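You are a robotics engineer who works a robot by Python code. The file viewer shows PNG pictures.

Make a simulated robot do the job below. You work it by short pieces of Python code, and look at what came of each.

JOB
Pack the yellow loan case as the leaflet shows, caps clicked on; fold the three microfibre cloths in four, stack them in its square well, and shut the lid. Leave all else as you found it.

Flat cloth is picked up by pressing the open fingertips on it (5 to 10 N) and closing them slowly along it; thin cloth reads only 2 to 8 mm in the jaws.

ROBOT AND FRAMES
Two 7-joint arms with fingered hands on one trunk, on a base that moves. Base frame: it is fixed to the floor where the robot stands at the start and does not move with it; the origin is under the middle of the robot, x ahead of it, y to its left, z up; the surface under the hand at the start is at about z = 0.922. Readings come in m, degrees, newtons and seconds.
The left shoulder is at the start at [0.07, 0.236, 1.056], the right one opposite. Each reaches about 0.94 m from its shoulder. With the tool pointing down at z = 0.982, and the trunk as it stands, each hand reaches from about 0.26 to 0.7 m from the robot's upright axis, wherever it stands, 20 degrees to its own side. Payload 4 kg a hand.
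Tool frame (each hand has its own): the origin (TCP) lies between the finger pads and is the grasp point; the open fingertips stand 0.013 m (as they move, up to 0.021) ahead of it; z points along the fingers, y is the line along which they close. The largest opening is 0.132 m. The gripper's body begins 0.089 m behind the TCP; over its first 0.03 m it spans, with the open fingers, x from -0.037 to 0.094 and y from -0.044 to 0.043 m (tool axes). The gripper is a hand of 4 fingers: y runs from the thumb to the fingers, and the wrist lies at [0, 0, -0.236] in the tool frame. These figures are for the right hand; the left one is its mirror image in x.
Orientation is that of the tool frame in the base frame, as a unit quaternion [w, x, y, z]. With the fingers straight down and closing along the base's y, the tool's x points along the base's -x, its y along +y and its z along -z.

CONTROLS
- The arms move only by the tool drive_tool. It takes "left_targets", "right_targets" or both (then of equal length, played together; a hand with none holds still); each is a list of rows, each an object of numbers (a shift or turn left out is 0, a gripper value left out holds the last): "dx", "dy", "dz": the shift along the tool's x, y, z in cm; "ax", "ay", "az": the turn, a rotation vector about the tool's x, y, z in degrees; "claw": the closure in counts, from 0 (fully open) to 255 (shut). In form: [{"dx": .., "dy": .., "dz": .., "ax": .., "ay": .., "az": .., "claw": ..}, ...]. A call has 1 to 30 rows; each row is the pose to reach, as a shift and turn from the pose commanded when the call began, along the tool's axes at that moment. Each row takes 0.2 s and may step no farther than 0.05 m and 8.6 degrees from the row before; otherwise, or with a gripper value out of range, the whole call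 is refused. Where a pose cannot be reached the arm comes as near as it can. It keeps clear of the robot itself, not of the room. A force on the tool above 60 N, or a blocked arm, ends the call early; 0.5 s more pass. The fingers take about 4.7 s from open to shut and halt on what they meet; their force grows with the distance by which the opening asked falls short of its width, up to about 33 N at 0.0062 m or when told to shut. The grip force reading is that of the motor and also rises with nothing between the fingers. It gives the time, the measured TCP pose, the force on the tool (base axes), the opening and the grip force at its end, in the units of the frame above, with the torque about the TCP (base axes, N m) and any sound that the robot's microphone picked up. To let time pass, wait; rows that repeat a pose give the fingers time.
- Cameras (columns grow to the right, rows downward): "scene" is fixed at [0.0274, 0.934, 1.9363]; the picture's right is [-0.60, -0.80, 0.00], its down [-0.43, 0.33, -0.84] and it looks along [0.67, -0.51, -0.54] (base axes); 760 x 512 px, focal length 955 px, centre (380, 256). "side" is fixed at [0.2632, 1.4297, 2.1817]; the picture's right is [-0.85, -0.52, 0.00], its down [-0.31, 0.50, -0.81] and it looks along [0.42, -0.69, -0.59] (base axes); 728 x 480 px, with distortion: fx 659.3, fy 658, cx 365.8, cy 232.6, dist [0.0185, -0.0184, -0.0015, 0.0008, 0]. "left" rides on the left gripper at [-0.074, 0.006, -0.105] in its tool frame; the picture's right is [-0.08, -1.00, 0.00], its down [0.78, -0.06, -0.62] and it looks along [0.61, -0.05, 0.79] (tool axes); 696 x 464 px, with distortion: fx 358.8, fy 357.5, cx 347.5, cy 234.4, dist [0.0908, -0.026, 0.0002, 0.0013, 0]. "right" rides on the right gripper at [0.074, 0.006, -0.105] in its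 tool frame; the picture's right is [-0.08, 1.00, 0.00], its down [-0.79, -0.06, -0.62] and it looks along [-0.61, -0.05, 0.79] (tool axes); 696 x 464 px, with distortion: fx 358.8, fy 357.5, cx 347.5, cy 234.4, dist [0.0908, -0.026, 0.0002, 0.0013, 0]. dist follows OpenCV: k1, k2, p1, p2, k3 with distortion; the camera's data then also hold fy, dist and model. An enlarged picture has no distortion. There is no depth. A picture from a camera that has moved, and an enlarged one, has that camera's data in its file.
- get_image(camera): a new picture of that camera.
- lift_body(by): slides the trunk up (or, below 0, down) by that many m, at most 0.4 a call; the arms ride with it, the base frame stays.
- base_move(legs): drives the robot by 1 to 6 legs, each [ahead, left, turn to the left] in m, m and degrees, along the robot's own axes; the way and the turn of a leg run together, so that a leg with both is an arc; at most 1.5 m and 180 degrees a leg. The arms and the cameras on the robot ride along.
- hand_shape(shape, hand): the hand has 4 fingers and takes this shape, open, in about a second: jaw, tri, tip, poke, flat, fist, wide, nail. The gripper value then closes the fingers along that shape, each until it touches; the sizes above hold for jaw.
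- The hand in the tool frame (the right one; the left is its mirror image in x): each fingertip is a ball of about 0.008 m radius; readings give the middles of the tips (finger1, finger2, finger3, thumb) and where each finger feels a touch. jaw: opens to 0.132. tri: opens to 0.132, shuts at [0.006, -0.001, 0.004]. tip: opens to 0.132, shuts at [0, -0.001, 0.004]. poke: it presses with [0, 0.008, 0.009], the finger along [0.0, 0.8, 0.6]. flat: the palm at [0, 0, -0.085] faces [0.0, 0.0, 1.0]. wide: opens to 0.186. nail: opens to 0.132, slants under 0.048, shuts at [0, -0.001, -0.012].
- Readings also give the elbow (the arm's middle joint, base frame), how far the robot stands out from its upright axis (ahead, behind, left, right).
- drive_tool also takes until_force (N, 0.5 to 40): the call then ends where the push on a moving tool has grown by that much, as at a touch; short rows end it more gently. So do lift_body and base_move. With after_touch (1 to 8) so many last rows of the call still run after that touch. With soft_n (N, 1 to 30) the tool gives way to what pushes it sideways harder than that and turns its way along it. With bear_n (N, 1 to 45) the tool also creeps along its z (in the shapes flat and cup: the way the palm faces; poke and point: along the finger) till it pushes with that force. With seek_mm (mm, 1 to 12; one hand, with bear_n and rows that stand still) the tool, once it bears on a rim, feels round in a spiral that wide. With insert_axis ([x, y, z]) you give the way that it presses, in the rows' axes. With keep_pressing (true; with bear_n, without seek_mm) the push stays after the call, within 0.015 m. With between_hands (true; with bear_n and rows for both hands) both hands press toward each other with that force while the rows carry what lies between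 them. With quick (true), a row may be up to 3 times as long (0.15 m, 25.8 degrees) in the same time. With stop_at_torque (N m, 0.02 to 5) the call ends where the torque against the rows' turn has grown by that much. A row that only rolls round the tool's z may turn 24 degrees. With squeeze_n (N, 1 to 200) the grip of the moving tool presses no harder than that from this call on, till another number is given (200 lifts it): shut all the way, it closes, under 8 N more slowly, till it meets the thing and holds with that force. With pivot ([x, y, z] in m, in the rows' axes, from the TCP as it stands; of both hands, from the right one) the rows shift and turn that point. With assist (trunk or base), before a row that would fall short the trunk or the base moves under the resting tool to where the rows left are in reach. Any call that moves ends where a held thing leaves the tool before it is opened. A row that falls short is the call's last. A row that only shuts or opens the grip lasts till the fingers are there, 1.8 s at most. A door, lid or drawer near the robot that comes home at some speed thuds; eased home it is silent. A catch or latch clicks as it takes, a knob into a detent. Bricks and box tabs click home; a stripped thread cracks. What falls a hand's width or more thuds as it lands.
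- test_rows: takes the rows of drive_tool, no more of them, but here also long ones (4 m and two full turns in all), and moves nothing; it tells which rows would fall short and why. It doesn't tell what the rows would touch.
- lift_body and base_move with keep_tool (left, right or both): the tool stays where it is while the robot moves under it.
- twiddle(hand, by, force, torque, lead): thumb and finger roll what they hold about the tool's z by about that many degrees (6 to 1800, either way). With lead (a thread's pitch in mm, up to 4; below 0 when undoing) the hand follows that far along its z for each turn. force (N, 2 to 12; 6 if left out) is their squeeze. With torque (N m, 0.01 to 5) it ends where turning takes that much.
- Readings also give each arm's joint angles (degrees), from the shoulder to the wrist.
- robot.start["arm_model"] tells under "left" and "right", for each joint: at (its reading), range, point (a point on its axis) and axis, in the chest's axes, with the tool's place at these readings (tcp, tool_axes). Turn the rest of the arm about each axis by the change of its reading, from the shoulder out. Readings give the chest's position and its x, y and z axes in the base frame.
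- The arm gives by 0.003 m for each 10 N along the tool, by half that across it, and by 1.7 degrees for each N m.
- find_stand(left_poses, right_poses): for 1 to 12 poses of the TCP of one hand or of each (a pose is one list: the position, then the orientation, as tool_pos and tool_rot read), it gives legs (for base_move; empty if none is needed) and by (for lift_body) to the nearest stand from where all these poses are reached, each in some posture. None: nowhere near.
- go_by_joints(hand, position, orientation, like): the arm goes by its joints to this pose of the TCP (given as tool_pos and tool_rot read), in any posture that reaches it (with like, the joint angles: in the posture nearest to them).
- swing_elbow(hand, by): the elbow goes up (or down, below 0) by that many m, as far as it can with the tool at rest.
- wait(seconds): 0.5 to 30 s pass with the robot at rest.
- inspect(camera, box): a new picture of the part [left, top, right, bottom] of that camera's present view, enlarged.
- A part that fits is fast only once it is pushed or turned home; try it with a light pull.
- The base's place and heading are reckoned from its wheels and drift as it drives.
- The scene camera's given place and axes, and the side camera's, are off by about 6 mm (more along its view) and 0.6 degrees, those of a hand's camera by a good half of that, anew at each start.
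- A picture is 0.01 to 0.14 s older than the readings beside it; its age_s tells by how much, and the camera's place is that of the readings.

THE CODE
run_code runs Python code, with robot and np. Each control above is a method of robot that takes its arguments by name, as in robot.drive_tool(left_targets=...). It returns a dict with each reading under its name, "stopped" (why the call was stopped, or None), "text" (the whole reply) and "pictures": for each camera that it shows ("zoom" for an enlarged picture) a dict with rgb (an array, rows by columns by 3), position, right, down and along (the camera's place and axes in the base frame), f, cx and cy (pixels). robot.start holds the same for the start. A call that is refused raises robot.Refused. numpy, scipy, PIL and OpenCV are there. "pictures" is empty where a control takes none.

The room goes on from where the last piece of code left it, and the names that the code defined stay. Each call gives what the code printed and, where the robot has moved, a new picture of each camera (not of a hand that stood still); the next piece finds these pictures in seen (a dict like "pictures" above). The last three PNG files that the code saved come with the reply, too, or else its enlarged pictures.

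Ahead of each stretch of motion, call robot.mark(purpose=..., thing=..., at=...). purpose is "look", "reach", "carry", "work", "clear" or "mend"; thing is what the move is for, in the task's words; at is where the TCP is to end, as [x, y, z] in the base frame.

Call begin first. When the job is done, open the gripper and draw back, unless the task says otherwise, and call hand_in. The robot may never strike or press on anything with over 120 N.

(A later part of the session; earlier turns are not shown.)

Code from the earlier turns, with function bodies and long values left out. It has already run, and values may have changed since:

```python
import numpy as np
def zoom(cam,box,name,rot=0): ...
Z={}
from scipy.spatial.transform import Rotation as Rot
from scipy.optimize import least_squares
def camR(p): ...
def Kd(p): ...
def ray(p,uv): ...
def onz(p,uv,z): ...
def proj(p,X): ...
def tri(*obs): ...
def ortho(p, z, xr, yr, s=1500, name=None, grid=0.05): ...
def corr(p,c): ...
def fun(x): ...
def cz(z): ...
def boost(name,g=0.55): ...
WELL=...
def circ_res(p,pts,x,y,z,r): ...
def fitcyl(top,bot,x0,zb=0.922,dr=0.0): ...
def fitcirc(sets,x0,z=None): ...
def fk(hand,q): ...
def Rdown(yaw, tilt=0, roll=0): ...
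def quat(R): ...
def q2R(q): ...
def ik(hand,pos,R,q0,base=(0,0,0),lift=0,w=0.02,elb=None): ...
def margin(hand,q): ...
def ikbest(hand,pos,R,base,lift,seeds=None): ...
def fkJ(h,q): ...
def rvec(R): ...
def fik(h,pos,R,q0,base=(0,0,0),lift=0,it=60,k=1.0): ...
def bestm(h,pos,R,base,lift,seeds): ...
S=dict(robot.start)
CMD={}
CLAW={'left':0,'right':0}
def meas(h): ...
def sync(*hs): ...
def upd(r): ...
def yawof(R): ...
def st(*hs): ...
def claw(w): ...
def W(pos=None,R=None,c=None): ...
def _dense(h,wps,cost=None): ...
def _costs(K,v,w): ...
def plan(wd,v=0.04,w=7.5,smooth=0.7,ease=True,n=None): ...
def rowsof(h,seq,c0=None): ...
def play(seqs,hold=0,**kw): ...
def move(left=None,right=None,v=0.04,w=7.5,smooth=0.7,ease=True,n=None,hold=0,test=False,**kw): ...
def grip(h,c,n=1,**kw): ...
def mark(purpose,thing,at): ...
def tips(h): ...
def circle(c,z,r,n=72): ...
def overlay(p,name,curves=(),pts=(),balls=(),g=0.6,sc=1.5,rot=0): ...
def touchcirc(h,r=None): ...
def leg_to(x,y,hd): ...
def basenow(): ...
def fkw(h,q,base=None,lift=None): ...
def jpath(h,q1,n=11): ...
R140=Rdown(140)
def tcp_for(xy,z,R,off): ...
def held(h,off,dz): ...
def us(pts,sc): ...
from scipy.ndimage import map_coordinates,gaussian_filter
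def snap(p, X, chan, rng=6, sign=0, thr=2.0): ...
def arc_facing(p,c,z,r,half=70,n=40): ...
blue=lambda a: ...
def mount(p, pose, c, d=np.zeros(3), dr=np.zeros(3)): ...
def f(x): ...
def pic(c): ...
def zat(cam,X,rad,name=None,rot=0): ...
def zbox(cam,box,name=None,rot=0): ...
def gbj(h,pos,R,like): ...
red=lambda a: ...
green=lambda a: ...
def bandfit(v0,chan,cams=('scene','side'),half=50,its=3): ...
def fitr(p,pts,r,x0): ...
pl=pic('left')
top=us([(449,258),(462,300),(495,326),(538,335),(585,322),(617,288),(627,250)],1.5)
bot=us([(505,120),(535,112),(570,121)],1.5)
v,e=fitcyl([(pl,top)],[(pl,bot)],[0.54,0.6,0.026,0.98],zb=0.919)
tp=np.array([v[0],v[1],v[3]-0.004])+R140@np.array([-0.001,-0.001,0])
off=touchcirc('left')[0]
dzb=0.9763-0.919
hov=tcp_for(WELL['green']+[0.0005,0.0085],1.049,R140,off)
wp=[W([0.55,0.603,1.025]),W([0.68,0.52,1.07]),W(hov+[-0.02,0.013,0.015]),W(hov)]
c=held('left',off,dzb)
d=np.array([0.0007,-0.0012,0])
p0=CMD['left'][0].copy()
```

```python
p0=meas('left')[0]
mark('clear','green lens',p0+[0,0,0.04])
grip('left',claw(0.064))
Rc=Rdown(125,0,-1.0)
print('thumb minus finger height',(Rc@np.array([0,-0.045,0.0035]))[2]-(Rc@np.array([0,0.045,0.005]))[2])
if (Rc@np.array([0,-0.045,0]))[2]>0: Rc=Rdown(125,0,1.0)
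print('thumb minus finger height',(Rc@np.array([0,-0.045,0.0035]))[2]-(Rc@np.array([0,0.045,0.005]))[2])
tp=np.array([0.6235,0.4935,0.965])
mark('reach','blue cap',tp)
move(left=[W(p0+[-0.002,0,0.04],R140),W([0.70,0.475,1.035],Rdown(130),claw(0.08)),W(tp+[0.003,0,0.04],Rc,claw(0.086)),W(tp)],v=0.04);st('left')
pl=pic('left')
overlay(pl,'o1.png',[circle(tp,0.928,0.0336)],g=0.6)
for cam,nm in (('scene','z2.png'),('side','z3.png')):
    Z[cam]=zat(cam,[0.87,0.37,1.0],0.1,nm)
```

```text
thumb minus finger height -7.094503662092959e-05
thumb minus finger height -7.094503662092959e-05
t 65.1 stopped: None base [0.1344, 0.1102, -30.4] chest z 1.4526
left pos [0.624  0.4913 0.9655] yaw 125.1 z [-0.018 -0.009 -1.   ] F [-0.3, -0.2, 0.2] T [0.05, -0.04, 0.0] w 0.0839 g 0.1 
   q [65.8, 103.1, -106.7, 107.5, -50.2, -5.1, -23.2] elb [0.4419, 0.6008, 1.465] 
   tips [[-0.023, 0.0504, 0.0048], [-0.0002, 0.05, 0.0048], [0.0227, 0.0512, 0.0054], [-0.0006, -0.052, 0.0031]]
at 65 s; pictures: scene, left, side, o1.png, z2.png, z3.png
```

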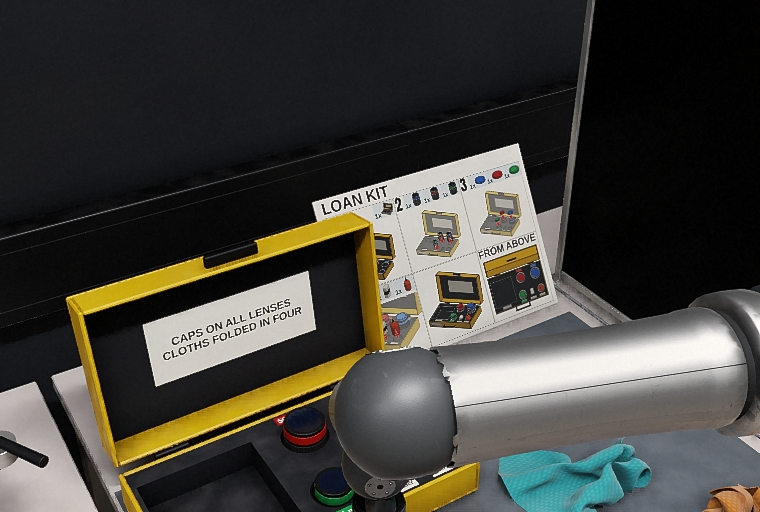

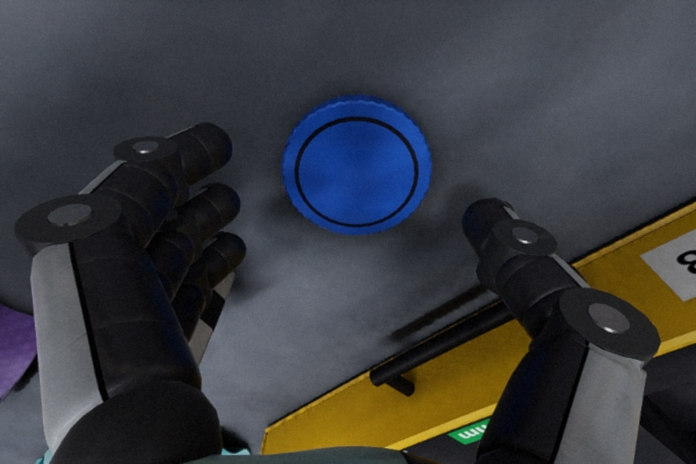

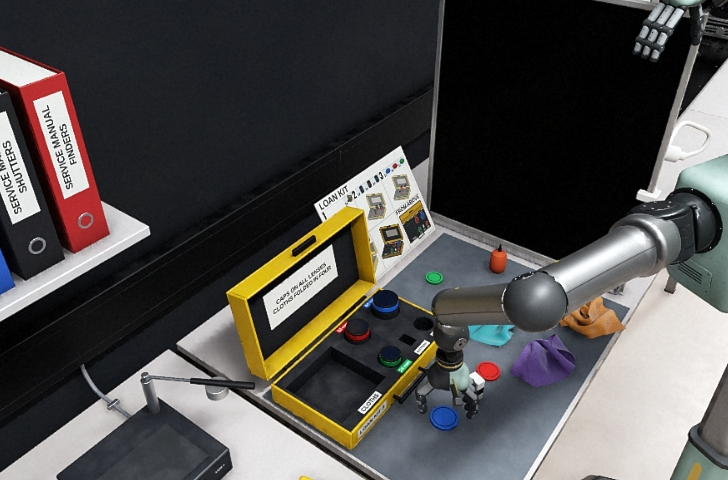

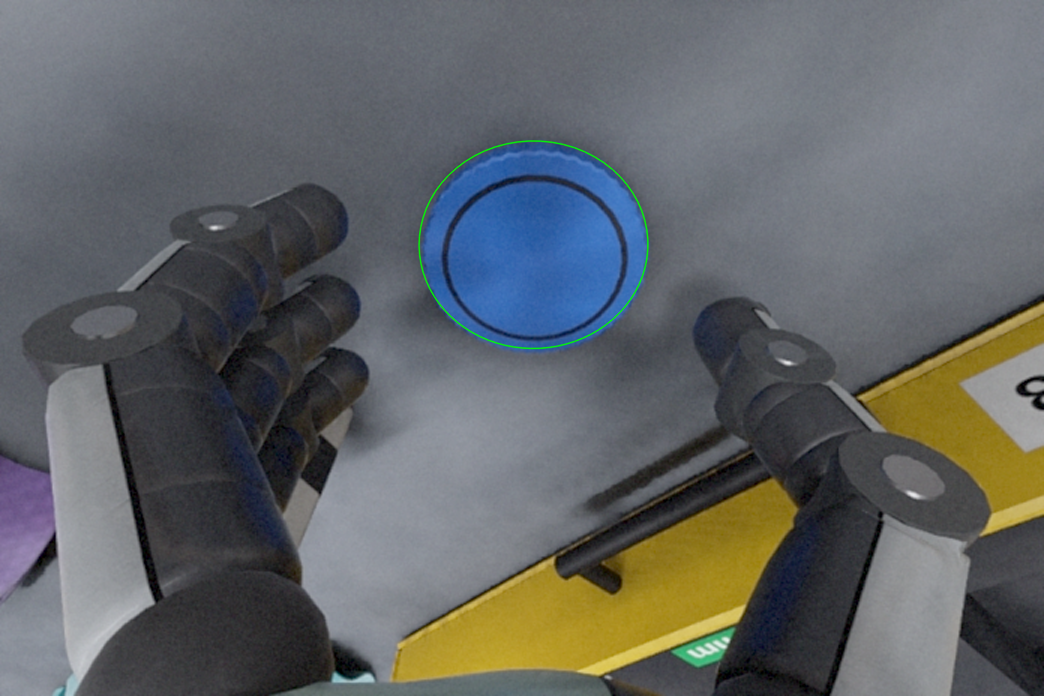

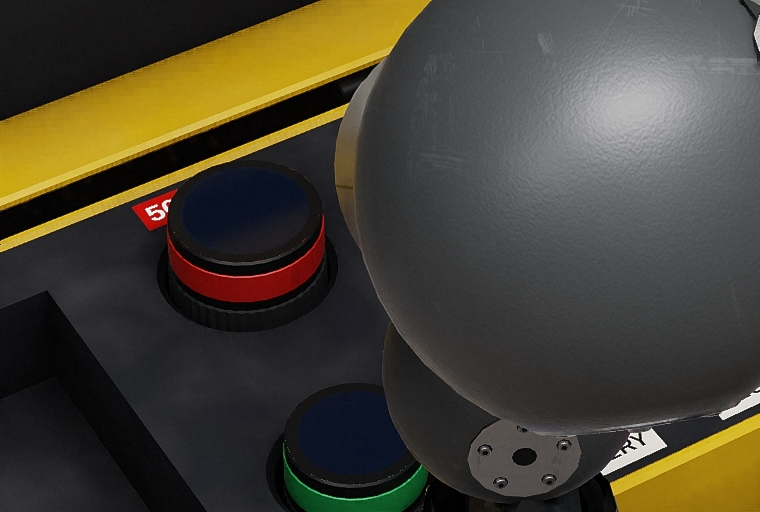

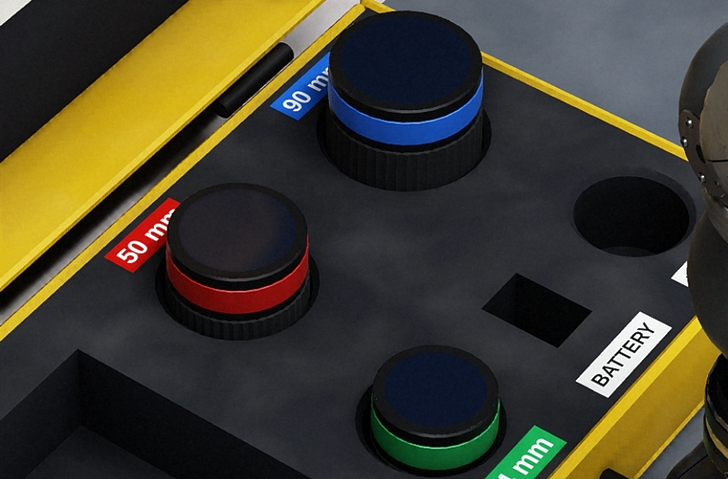

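```python
ring=us([(446,255),(470,200),(535,178),(598,200),(624,255),(600,312),(535,339),(470,312)],1.5)
for z in (0.927,0.93,0.933): print(z,fitcirc([(pl,ring)],[0.62,0.49,0.027,z],z=z)[0])
v=fitcirc([(pl,ring)],[0.62,0.49,0.027,0.93],z=0.93)[0]
tp=np.array([v[0],v[1],0.926])+Rc@np.array([0,0.0,0])+(CMD['left'][0]-meas('left')[0])*[0.5,0.5,0]
mark('reach','blue cap',tp+[0,0,0.006])
move(left=[W(tp+[0,0,0.02]),W(tp)],v=0.01,smooth=0.2,until_force=2);st('left')
```

```text
0.927 [0.626  0.4915 0.0269]
0.93 [0.625  0.4928 0.0264]
0.933 [0.6239 0.494  0.0258]
STOPPED: stopped in row 6 (left hand): the force on the tool changed by as much as was asked; the commanded pose now lies on the row's line, as far along as the tool got
t 67.3 stopped: stopped in row 6 (left hand): the force on the tool changed by as much as was asked; the commanded pose now lies on the row's line, as far along as the tool got base [0.1344, 0.1102, -30.4] chest z 1.4525
left pos [0.6252 0.493  0.9364] yaw 125.1 z [-0.014 -0.006 -1.   ] F [-0.5, 0.1, 1.5] T [0.08, -0.06, 0.03] w 0.085 g 0.0 
   q [63.3, 99.5, -109.7, 104.1, -44.5, -5.4, -23.2] elb [0.4592, 0.5929, 1.4561] 
   tips [[-0.023, 0.0504, 0.0048], [-0.0002, 0.05, 0.0048], [0.0227, 0.0512, 0.0054], [0.0003, -0.0527, 0.0041]]
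at 67 s; pictures: scene, left, side
```

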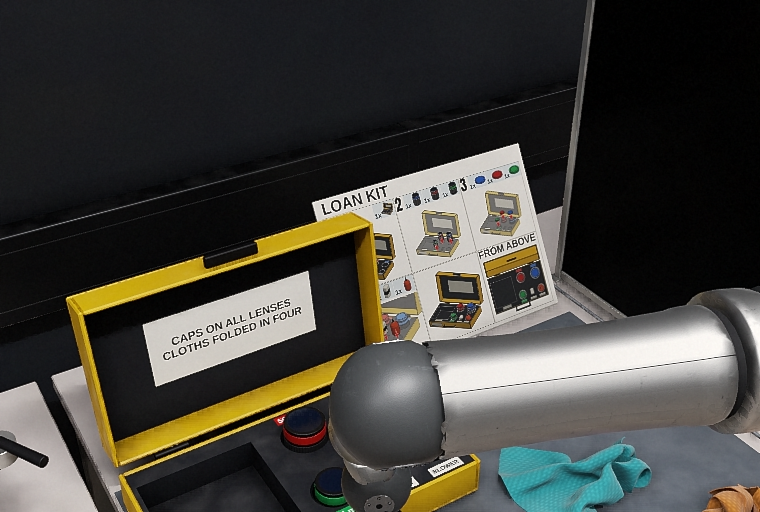

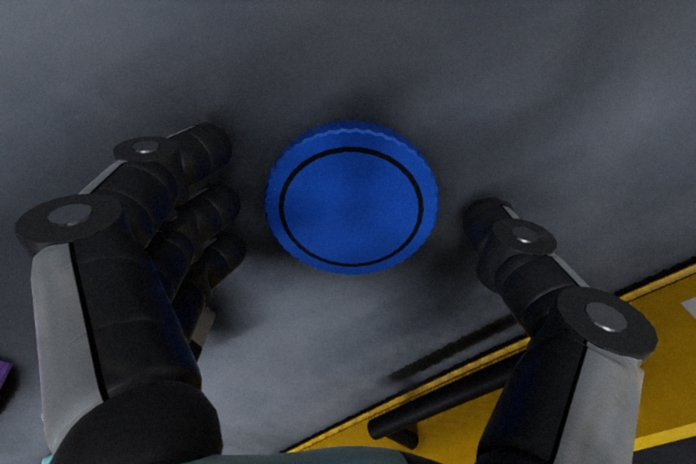

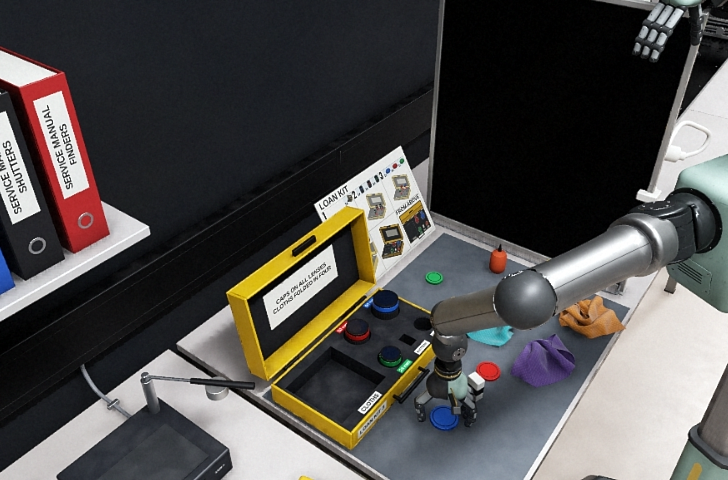

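```python
r=upd(robot.drive_tool(left_targets=[{'claw':255.0}],squeeze_n=18,bear_n=2));CLAW['left']=255;sync('left');print(r['text'][:1200]);print(touchcirc('left'))
Z['hl']=zbox('left',[200,90,520,303],'z1.png');boost('z1.png',0.5)
Z['side']=zat('side',[0.624,0.485,0.94],0.06,'z2.png');boost('z2.png',0.7)
```

```text
clock: 69.8
left_tool_pos: [0.6252, 0.4918, 0.9362]
left_tool_rot: [0.006, 0.887, -0.462, -0.005]
left_wrist_force: [0.2, 0.7, 1.3]
left_ft_torque: [-0.03, -0.04, 0.01]
left_width: 0.0565
left_gripper_force: 18.2
left_shape: jaw
left_fingertips: [[-0.0227, 0.0282, 0.0054], [0.0001, 0.0354, 0.0051], [0.0232, 0.0284, 0.0054], [0.0004, -0.0439, 0.0036]]
left_touch: [[-0.019, 0.0221, 0.0065], [-0.0002, 0.0287, 0.0058], [0.0182, 0.024, 0.0056], [-0.0003, -0.0381, 0.0052]]
left_joint angles: [63.3, 99.4, -109.7, 104.2, -44.5, -5.4, -23.1]
left_elbow: [0.46, 0.593, 1.4561]
right_tool_pos: [0.4182, -0.0609, 1.6857]
right_tool_rot: [-0.002, 0.258, 0.966, 0.0]
right_wrist_force: [0.2, 0.1, 0.0]
right_ft_torque: [-0.01, 0.03, 0.0]
right_width: 0.1319
right_gripper_force: 0.0
right_shape: jaw
right_fingertips: [[0.0231, 0.0734, 0.0046], [0.0, 0.0742, 0.0045], [-0.0226, 0.0746, 0.0048], [-0.0002, -0.0757, 0.0046]]
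right_joint angles: [164.5, 10.5, -121.5, 73.4, 48.5, 115.1, -167.7]
right_elbow: [0.146, -0.2151, 1.7818]
left joints allow a turn about the tool's z of: [150.0, -200.0]
trunk travel left (down, up): [-0.932, 0.008]
robot x, y, heading: [0.1344, 0.1102, -30.4]
stands out: [0.4, 0.29,
(array([ 0.001 , -0.0047,  0.0334]), array([ 0., -0.,  0., -0.]))
at 70 s; pictures: scene, left, side, z1.png, z2.png
```

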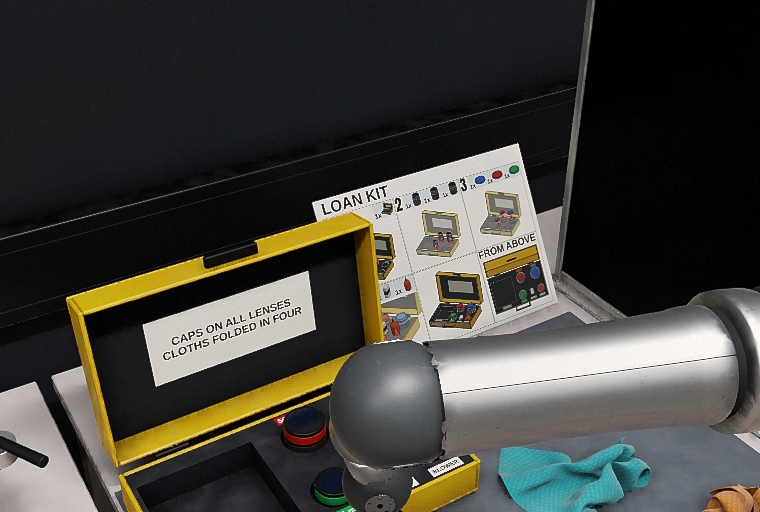

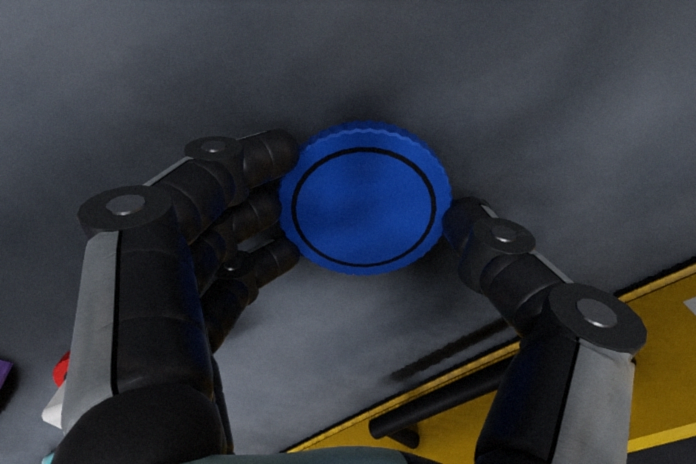

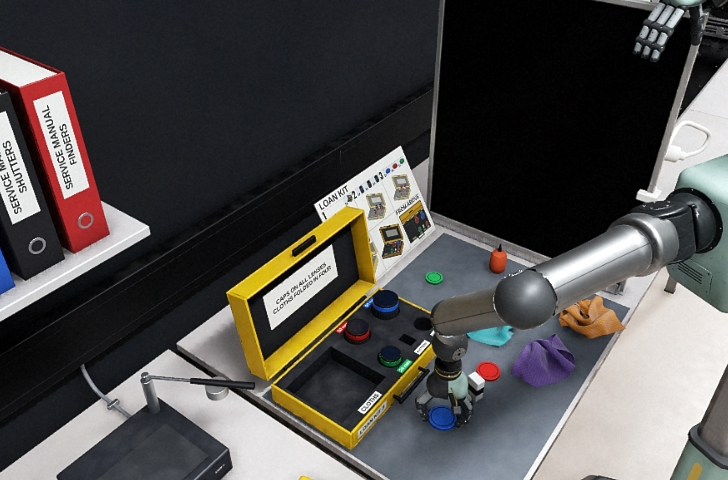

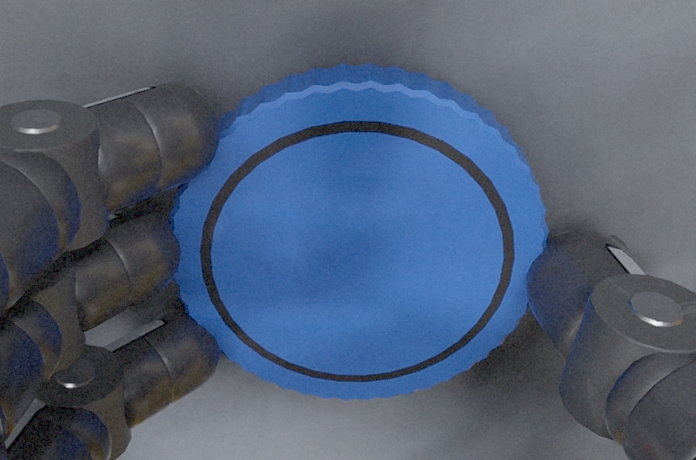

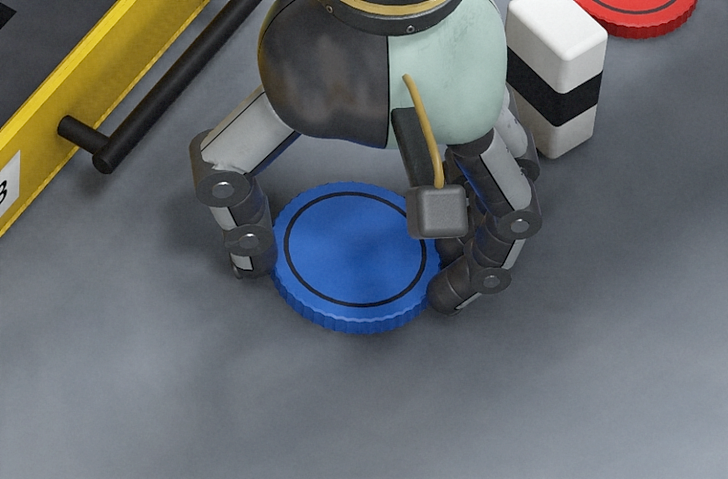

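```python
off=touchcirc('left')[0];p0,R0=meas('left')
Rz=lambda a:Rot.from_euler('z',a,degrees=True).as_matrix()
Rk=Rz(15)@R0
hov=tcp_for(WELL['blue']+[0.001,0.008],1.049,Rk,off)
mark('carry','blue cap',hov)
r=move(left=[W(p0+[0,0,0.02])],v=0.012,ease=False)
print(S['left_touch'],S['left_width'])
if not r['stopped'] and S['left_width']>0.05:
    r=move(left=[W([0.64,0.48,1.02]),W([0.75,0.40,1.07],Rk),W(hov+[-0.02,0.015,0.015]),W(hov)])
st('left');print(S.get('left_touch'),touchcirc('left'))
for cam,nm in (('scene','z1.png'),('side','z2.png')):
    Z[cam]=zat(cam,[*WELL['blue'],1.03],0.06,nm);boost(nm,0.6)
Z['hl']=zbox('left',[200,70,520,283],'z3.png');boost('z3.png',0.5)
```

```text
[[-0.0192, 0.0229, 0.0056], [0.0, 0.0291, 0.0063], [0.0181, 0.0241, 0.006], [0.0, -0.0373, 0.006]] 0.0564
t 73.4 stopped: None base [0.1344, 0.1102, -30.4] chest z 1.4521
left pos [0.8971 0.2895 1.0498] yaw 140.0 z [-0.014 -0.014 -1.   ] F [0.4, -0.4, 0.0] T [0.06, 0.09, 0.01] w 0.0564 g 17.5 
   q [90.3, 54.0, -111.2, 56.1, -72.5, 12.7, -5.8] elb [0.6391, 0.3909, 1.442] 
   tips [[-0.0227, 0.0281, 0.0046], [0.0001, 0.0354, 0.0051], [0.0232, 0.0284, 0.0054], [0.0004, -0.0439, 0.0036]]
[[-0.0191, 0.0227, 0.0055], [-0.0005, 0.0294, 0.0066], [0.0192, 0.024, 0.0064], [-0.0003, -0.0376, 0.0057]] (array([ 0.001 , -0.0041,  0.0335]), array([-0.,  0., -0.,  0.]))
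at 73 s; pictures: scene, left, side, z1.png, z2.png, z3.png
```

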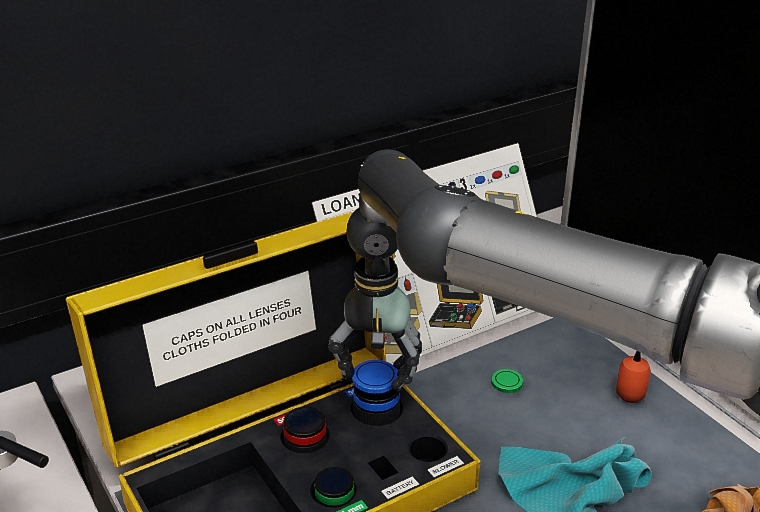

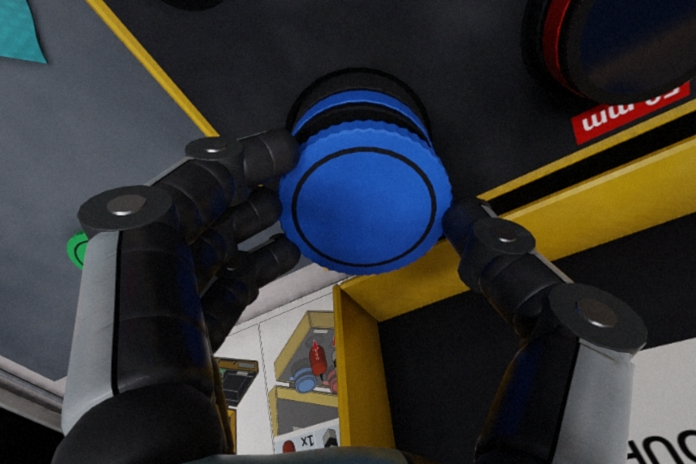

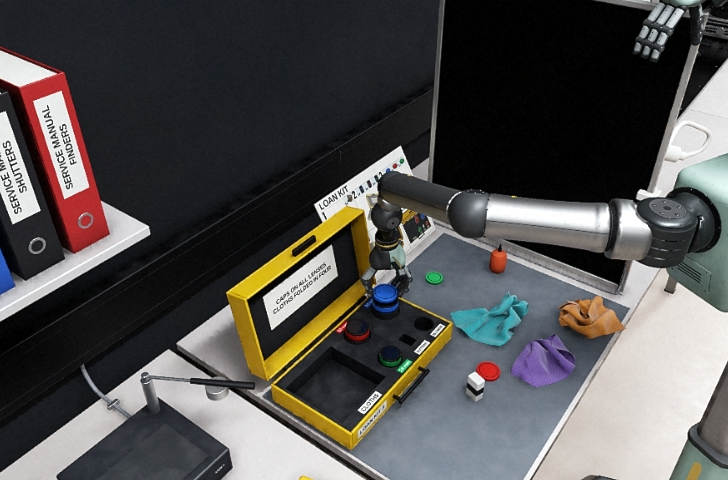

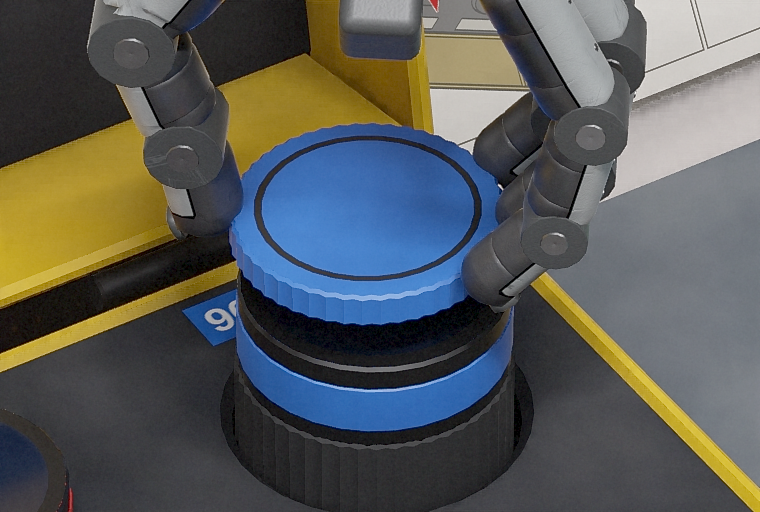

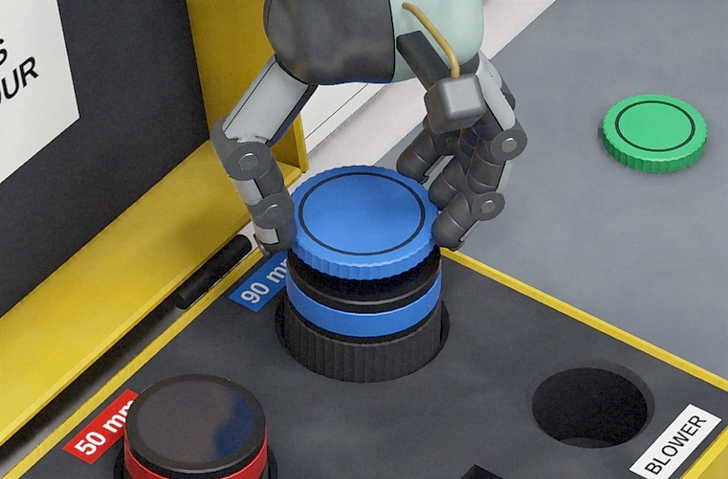

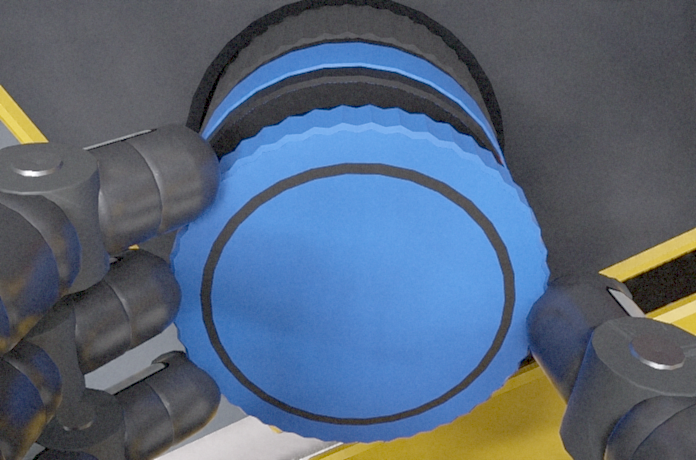

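```python
def snapdark(p,X,chan,rng=8):
    uv=proj(p,X);t=np.gradient(uv,axis=0);t/=np.linalg.norm(t,axis=1,keepdims=True);nrm=np.c_[t[:,1],-t[:,0]]
    im=gaussian_filter(chan(p['rgb'].astype(float)),1.5);s=np.arange(-rng,rng+0.01,0.25);out=[]
    for u,n_ in zip(uv,nrm):
        q=u+np.outer(s,n_)
        if q[:,0].min()<1 or q[:,1].min()<1 or q[:,0].max()>im.shape[1]-2 or q[:,1].max()>im.shape[0]-2: continue
        g=map_coordinates(im,[q[:,1],q[:,0]],order=3);i=np.argmin(g)
        if 0<i<len(s)-1 and min(g[:i].max(),g[i:].max())-g[i]>8:
            w_=np.clip(min(g[:i].max(),g[i:].max())*0.5+g[i]*0.5-g,0,None);out.append((q*w_[:,None]).sum(0)/w_.sum())
    return np.array(out)
def ring3(v,n=60):
    a=np.linspace(0,2*np.pi,n,endpoint=False);x=v[2]*np.cos(a);y=v[2]*np.sin(a)
    return np.c_[v[0]+x,v[1]+y,v[3]+v[4]*x+v[5]*y]
def ringfit(pics,v0,chan,rng=12,r=None,tiltsig=0.05):
    v=np.r_[v0,0,0][:6].astype(float)
    for it in range(4):
        sets=[(p,snapdark(p,ring3(v),chan,rng if it<2 else 7)) for p in pics]
        def f(v):
            o=[]
            for p,pts in sets:
                d=ray(p,pts);c=np.array([v[0],v[1],v[3]]);n_=np.array([-v[4],-v[5],1]);t=((c-p['position'])@n_)/(d@n_);X=p['position']+d*t[:,None]
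                o+=list((np.linalg.norm(X-c,axis=1)-v[2])*1000/0.2)
            o+=[v[4]/tiltsig,v[5]/tiltsig]
            if r: o.append((v[2]-r)/1e-5)
            return np.array(o)
        s=least_squares(f,v,loss='soft_l1',x_scale=[1e-3]*4+[1e-2]*2);v=s.x
    return v,np.abs(s.fun).mean()*0.2,[len(s_[1]) for s_ in sets]
v0=fitcirc([(Z['scene'],[(258,205),(365,137),(478,208),(368,278)]),(Z['side'],[(301,212),(362,172),(424,215),(363,252)])],[0.9,0.28,0.027,1.05])[0];print(v0)
vc=ringfit([Z['scene'],Z['side']],v0,blue);print('cap',vc)
vl=bandfit([0.8987,0.2833,0.0337,1.0185],blue,half=60);print('lens',vl)
vh=ringfit([Z['hl']],fitcirc([(Z['hl'],[(207,295),(357,168),(510,295),(357,420)])],[0.9,0.29,0.027,1.045],z=1.045)[0].tolist()+[1.045],blue,r=vc[0][2]);print('cap hand',vh)
print('lens hand',fitr(Z['hl'],[(212,140),(240,107),(290,78),(350,66),(410,76),(460,105),(490,145)],0.0337,[0.9,0.29,1.015]))
```

```text
[0.8985 0.2871 0.0268 1.0478]
cap (array([ 0.8993,  0.2868,  0.0269,  1.0468, -0.0035, -0.0026]), np.float64(0.06597337211056052), [60, 60])
lens (array([0.8983, 0.2854, 0.0338, 1.0178]), np.float64(0.0825), [40, 40])
cap hand (array([ 0.9001,  0.2929,  0.0269,  1.041 ,  0.0009, -0.0105]), np.float64(0.03113256254438982), [60])
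lens hand [0.9013 0.2904 1.0046]
at 73 s; pictures: none, as the robot has not moved
```

```python
d=np.array([-0.0006,-0.0017,0]);p0=CMD['left'][0].copy()
mark('carry','blue cap',p0+d+[0,0,-0.013])
r=move(left=[W(p0+d+[0,0,-0.006]),W(p0+d+[0,0,-0.020])],v=0.005,smooth=0.2,until_force=4,squeeze_n=28);print(r['text'][:700])
for cam,nm in (('scene','z1.png'),('side','z2.png')):
    Z[cam]=zat(cam,[*WELL['blue'],1.03],0.06,nm);boost(nm,0.6)
v=vc[0].copy();v[:2]+=d[:2];v[3]+=meas('left')[0][2]-1.0498
print('cap',ringfit([Z['scene'],Z['side']],v,blue));print('lens',bandfit(vl[0],blue,half=60))
```

```text
STOPPED: stopped in row 5 (left hand): the force on the tool changed by as much as was asked; the commanded pose now lies on the row's line, as far along as the tool got
clock: 74.9
left_tool_pos: [0.8967, 0.2878, 1.0381]
left_tool_rot: [0.008, 0.94, -0.342, -0.005]
left_wrist_force: [-0.5, 0.4, 1.8]
left_ft_torque: [-0.12, 0.0, 0.01]
left_width: 0.055
left_gripper_force: 28.5
left_shape: jaw
left_fingertips: [[-0.0227, 0.0281, 0.0046], [-0.0001, 0.0346, 0.0048], [0.0232, 0.0284, 0.0054], [0.0004, -0.0439, 0.0036]]
left_touch: [[-0.0183, 0.0234, 0.006], [0.0002, 0.0286, 0.0061], [0.0192, 0.0236, 0.0062], [0.0002, -0.0373, 0.0051]]
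left_joint angles: [88.7, 53.5, -110.8, 55.5, -71.4, 12.5, -5.6]
left_elbow: [0.64, 0.388, 1.4362]
right_tool_pos: [0.4187, -0.0611, 1.6856]
right_tool_rot: [-0.003, 0.258, 0.966, 0.0]
right_wrist_force: [-0.1, 0.0, -0.1]
right_ft_
cap (array([ 0.898 ,  0.2852,  0.0269,  1.0348, -0.0001, -0.001 ]), np.float64(0.0654031132627768), [60, 58])
lens (array([0.8983, 0.285 , 0.0338, 1.0179]), np.float64(0.08607594936708857), [39, 40])
at 75 s; pictures: scene, left, side, z1.png, z2.png
```

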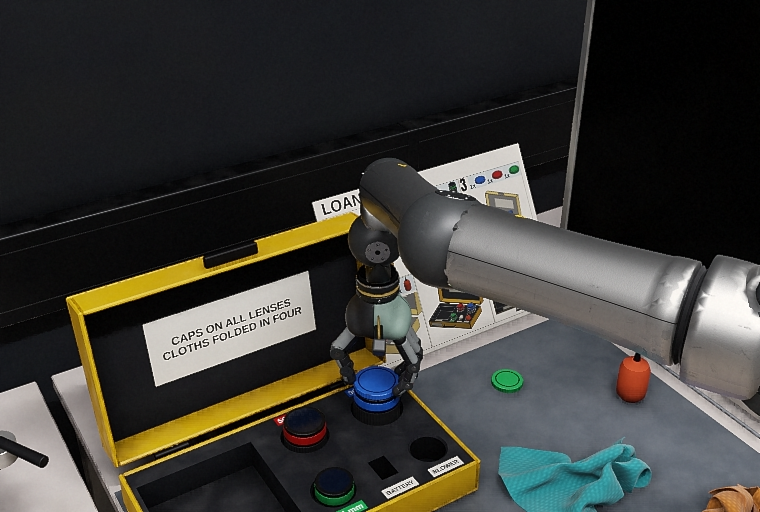

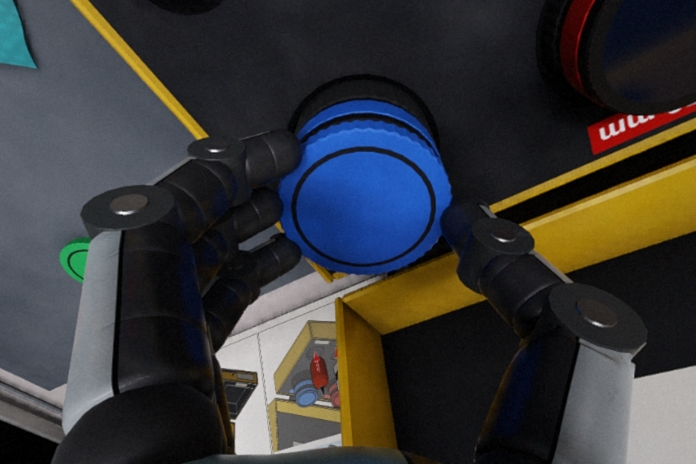

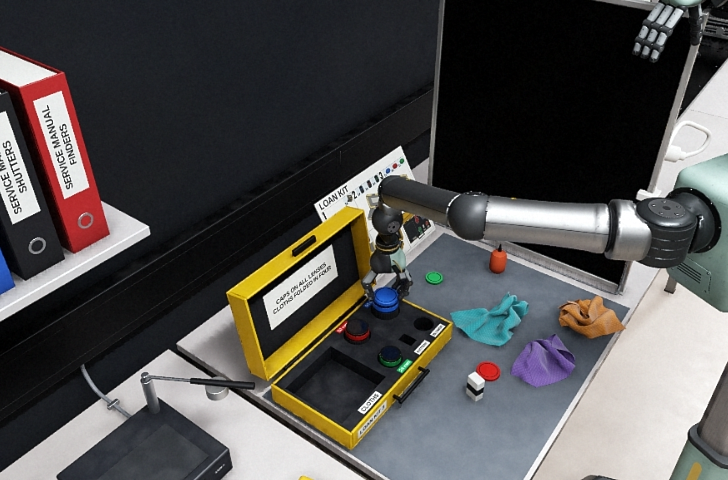

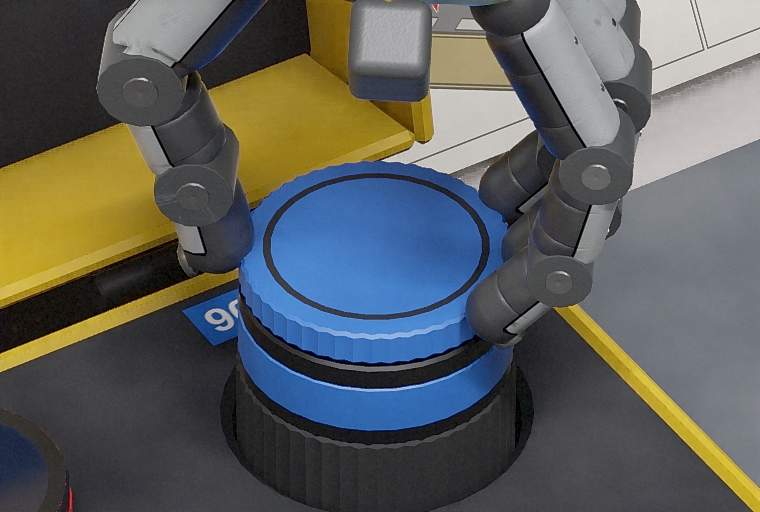

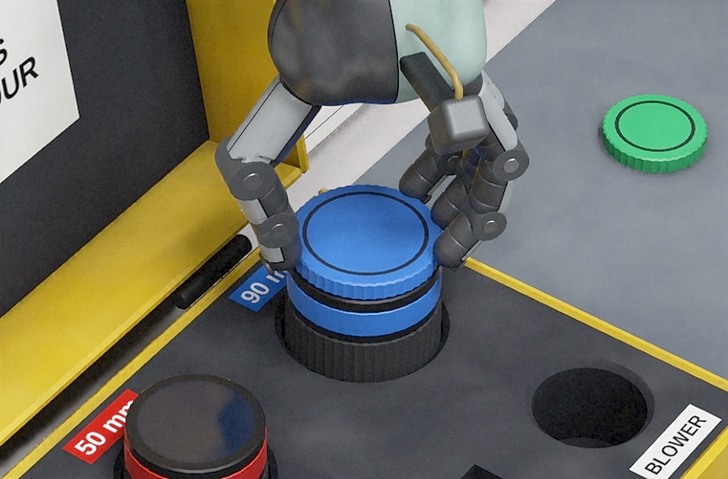

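```python
def brief(r,h='left'):
    for ln in r['text'].split('\n'):
        k=ln.split(':')[0]
        o='right' if h=='left' else 'left'
        if h!='both' and k.startswith(o+'_'): continue
        if k in('stands out','chest axes','robot x, y, heading','trunk travel left (down, up)') or k.endswith('_shape') or 'joints allow' in k: continue
        print(ln)
mark('work','blue cap',meas('left')[0]+[0,0,-0.002])
r=upd(robot.drive_tool(left_targets=[{}]*8,bear_n=25));sync('left');brief(r)
for cam,nm in (('scene','z1.png'),('side','z2.png')):
    Z[cam]=zat(cam,[*WELL['blue'],1.03],0.06,nm);boost(nm,0.6)
print('cap',ringfit([Z['scene'],Z['side']],v,blue));print('lens',bandfit(vl[0],blue,half=60))
```

```text
clock: 76.7
left_tool_pos: [0.8965, 0.2873, 1.0347]
left_tool_rot: [0.008, 0.94, -0.341, 0.0]
left_wrist_force: [-0.3, 3.3, 25.9]
left_mean force: [-0.13, 1.66, 19.17]
left_ft_torque: [0.0, -0.02, -0.02]
left_width: 0.0553
left_gripper_force: 28.5
left_fingertips: [[-0.0227, 0.0281, 0.0046], [-0.0001, 0.0346, 0.0048], [0.0228, 0.0271, 0.0053], [0.0004, -0.0439, 0.0036]]
left_touch: [[-0.0194, 0.0229, 0.0053], [-0.0003, 0.0289, 0.0048], [0.0192, 0.0236, 0.0048], [-0.0003, -0.0382, 0.0024]]
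left_joint angles: [87.8, 52.9, -110.7, 54.1, -70.5, 12.8, -5.9]
left_elbow: [0.641, 0.3851, 1.433]
chest position: [0.1307, 0.11, 1.4524]
heard: snap
cap (array([0.8983, 0.2849, 0.0269, 1.0336, 0.004 , 0.0022]), np.float64(0.06263030270333927), [60, 59])
lens (array([0.8983, 0.2848, 0.0339, 1.0178]), np.float64(0.0935897435897436), [38, 40])
at 77 s; pictures: scene, right, left, side, z1.png, z2.png
```

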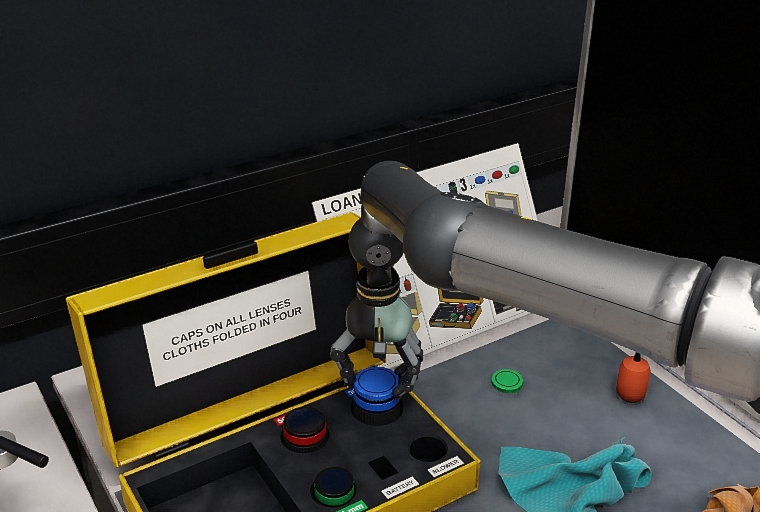

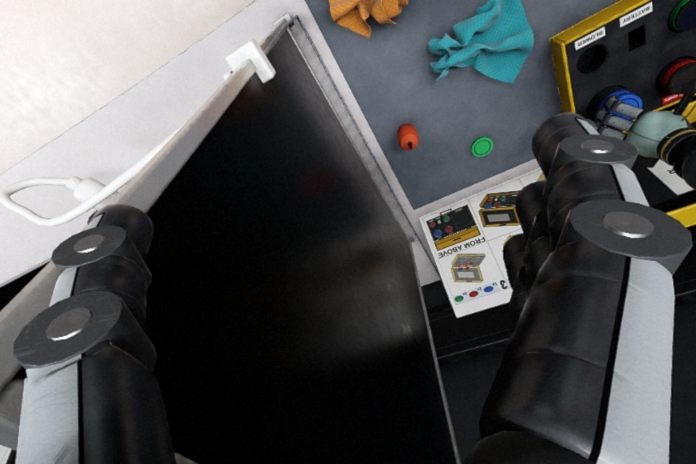

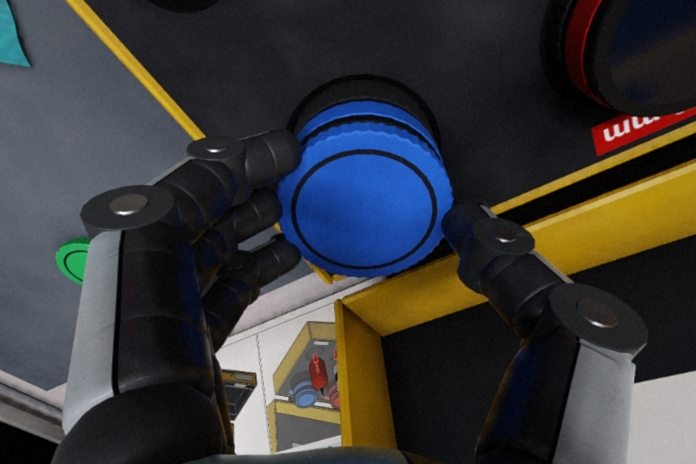

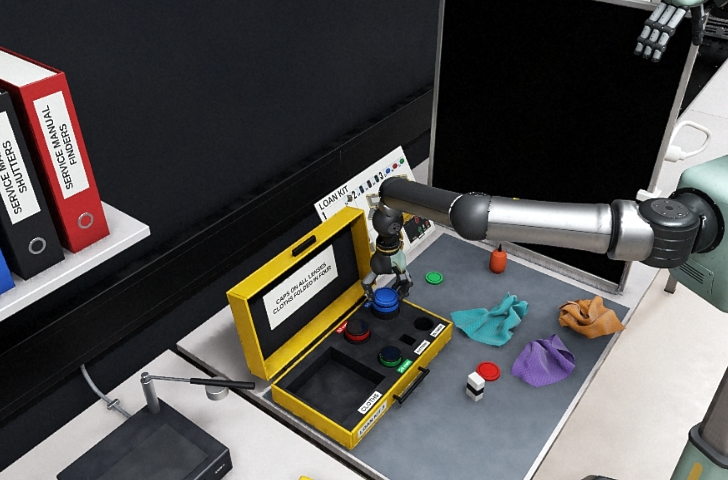

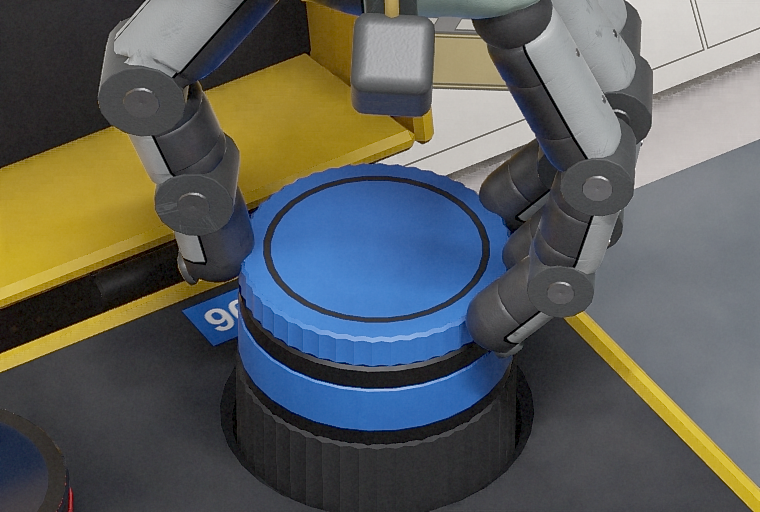

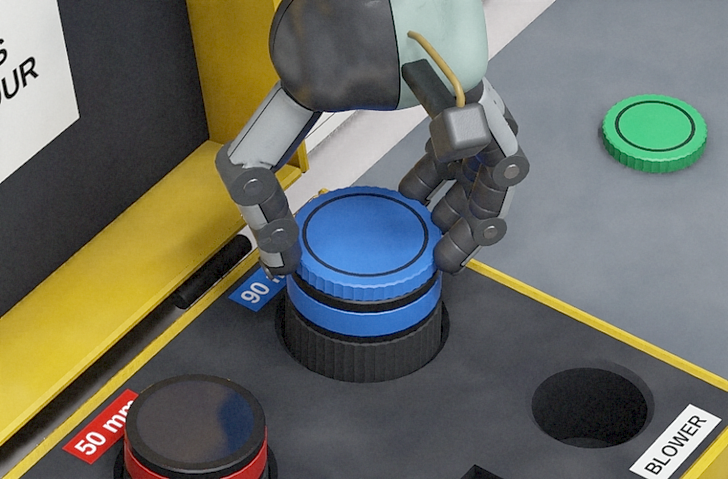

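```python
r=robot.get_image(camera='left');print(r['text'][:300])
mark('work','blue cap',meas('left')[0]+[0,0,0.005])
r=upd(robot.drive_tool(left_targets=[{'dz':-0.25},{'dz':-0.5}]));sync('left');brief(r)
for cam,nm in (('scene',None),('side',None)):
    Z[cam]=zat(cam,[*WELL['blue'],1.03],0.06,nm)
print('cap',ringfit([Z['scene'],Z['side']],v,blue));print('lens',bandfit(vl[0],blue,half=60))
```

```text
taken
clock: 77.4
left_tool_pos: [0.8966, 0.2875, 1.0352]
left_tool_rot: [0.008, 0.94, -0.342, -0.002]
left_wrist_force: [-1.7, 1.5, 16.2]
left_ft_torque: [-0.05, -0.09, 0.02]
left_width: 0.0554
left_gripper_force: 27.4
left_fingertips: [[-0.0227, 0.0281, 0.0046], [-0.0001, 0.0346, 0.0048], [0.0228, 0.0271, 0.0053], [0.0004, -0.0439, 0.0036]]
left_touch: [[-0.0191, 0.0233, 0.0055], [0.0001, 0.0281, 0.0049], [0.0189, 0.0235, 0.0052], [-0.0003, -0.0383, 0.0043]]
left_joint angles: [88.0, 53.0, -110.7, 54.4, -70.8, 12.7, -6.0]
left_elbow: [0.641, 0.3851, 1.433]
chest position: [0.1324, 0.1102, 1.4524]
cap (array([ 0.8984,  0.2849,  0.0269,  1.0336, -0.0002,  0.0003]), np.float64(0.05762100232011598), [60, 58])
lens (array([0.8983, 0.2848, 0.0339, 1.0179]), np.float64(0.09230769230769229), [38, 40])
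at 77 s; pictures: scene, side, 150_zoom.png, 152_zoom.png
```

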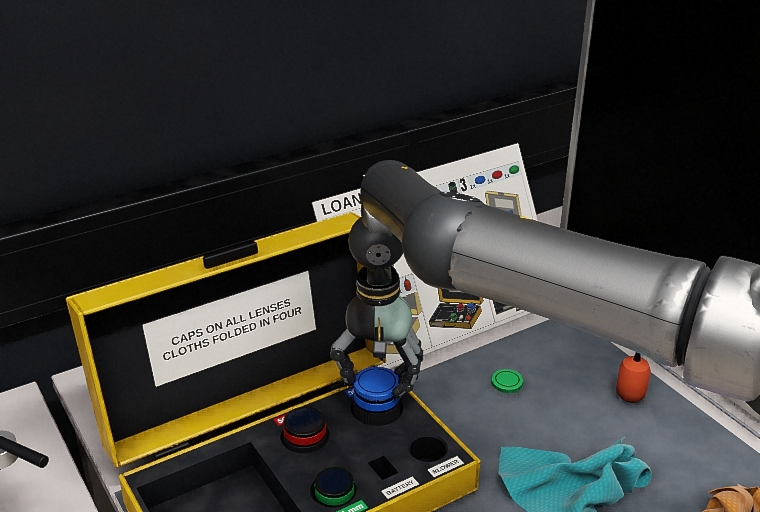

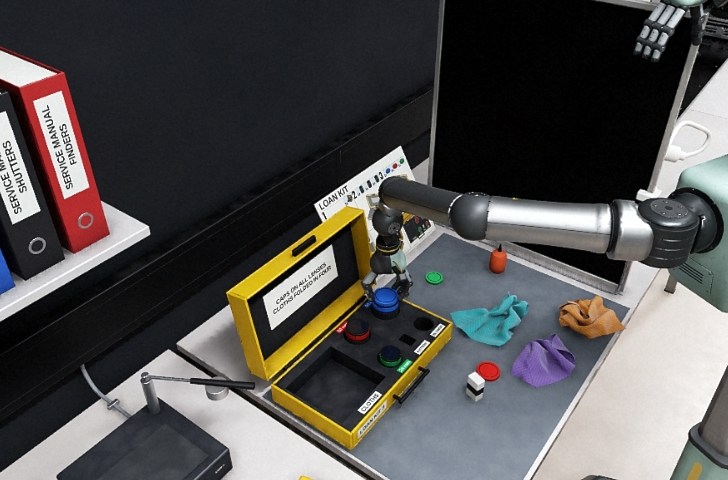

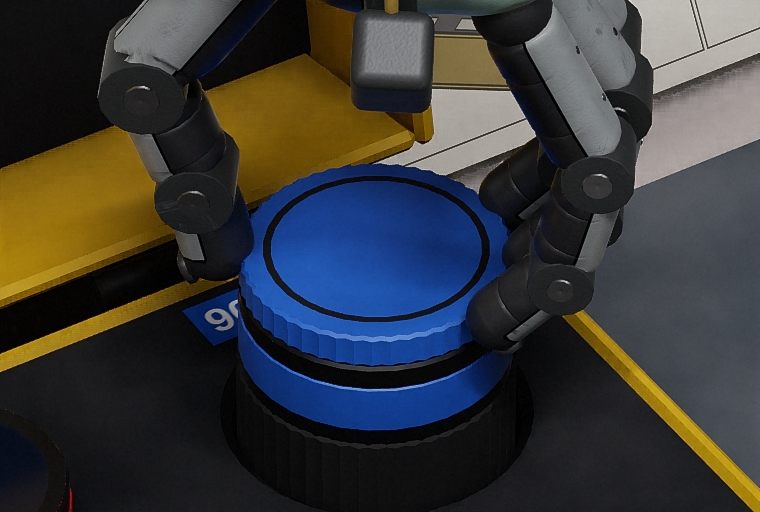

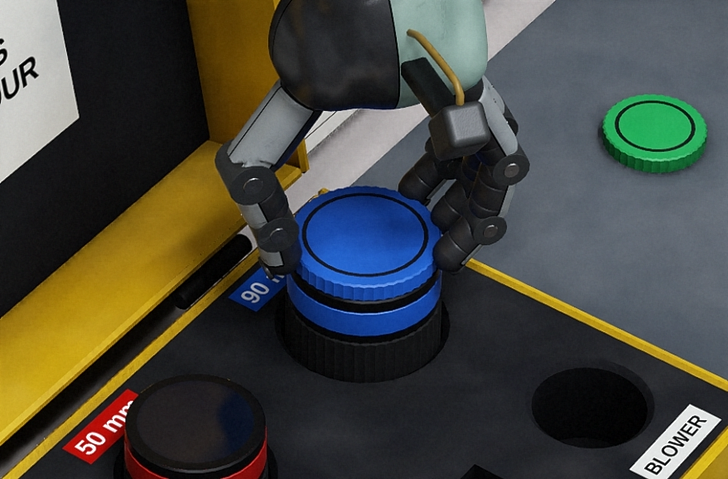

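```python
r=upd(robot.drive_tool(left_targets=[{'dz':-0.45},{'dz':-0.9},{'dz':-1.2}]));sync('left');brief(r)
for cam,nm in (('scene','z1.png'),('side',None)):
    Z[cam]=zat(cam,[*WELL['blue'],1.03],0.06,nm)
print('cap',ringfit([Z['scene'],Z['side']],v,blue));print('lens',bandfit(vl[0],blue,half=60))
```

```text
clock: 78.4
left_tool_pos: [0.8964, 0.2873, 1.0425]
left_tool_rot: [0.008, 0.939, -0.343, -0.002]
left_wrist_force: [1.1, -1.6, 2.8]
left_ft_torque: [0.02, -0.13, -0.02]
left_width: 0.0449
left_gripper_force: 28.6
left_fingertips: [[-0.0229, 0.0235, 0.005], [0.0001, 0.0284, 0.0042], [0.0229, 0.025, 0.005], [-0.0003, -0.0357, 0.0033]]
left_touch: [[-0.0179, 0.022, 0.0133], [0.0026, 0.0278, 0.0126], [0.0197, 0.0242, 0.0131], [-0.0044, -0.0384, 0.0121]]
left_joint angles: [88.9, 53.8, -110.3, 55.9, -71.7, 12.0, -5.7]
left_elbow: [0.6402, 0.39, 1.4369]
chest position: [0.1338, 0.1102, 1.4522]
cap (array([ 0.8985,  0.286 ,  0.0269,  1.0341, -0.0009, -0.0081]), np.float64(0.06656321381493875), [44, 45])
lens (array([0.8985, 0.286 , 0.0336, 1.0179]), np.float64(0.06875), [40, 40])
at 78 s; pictures: scene, left, side, z1.png
```

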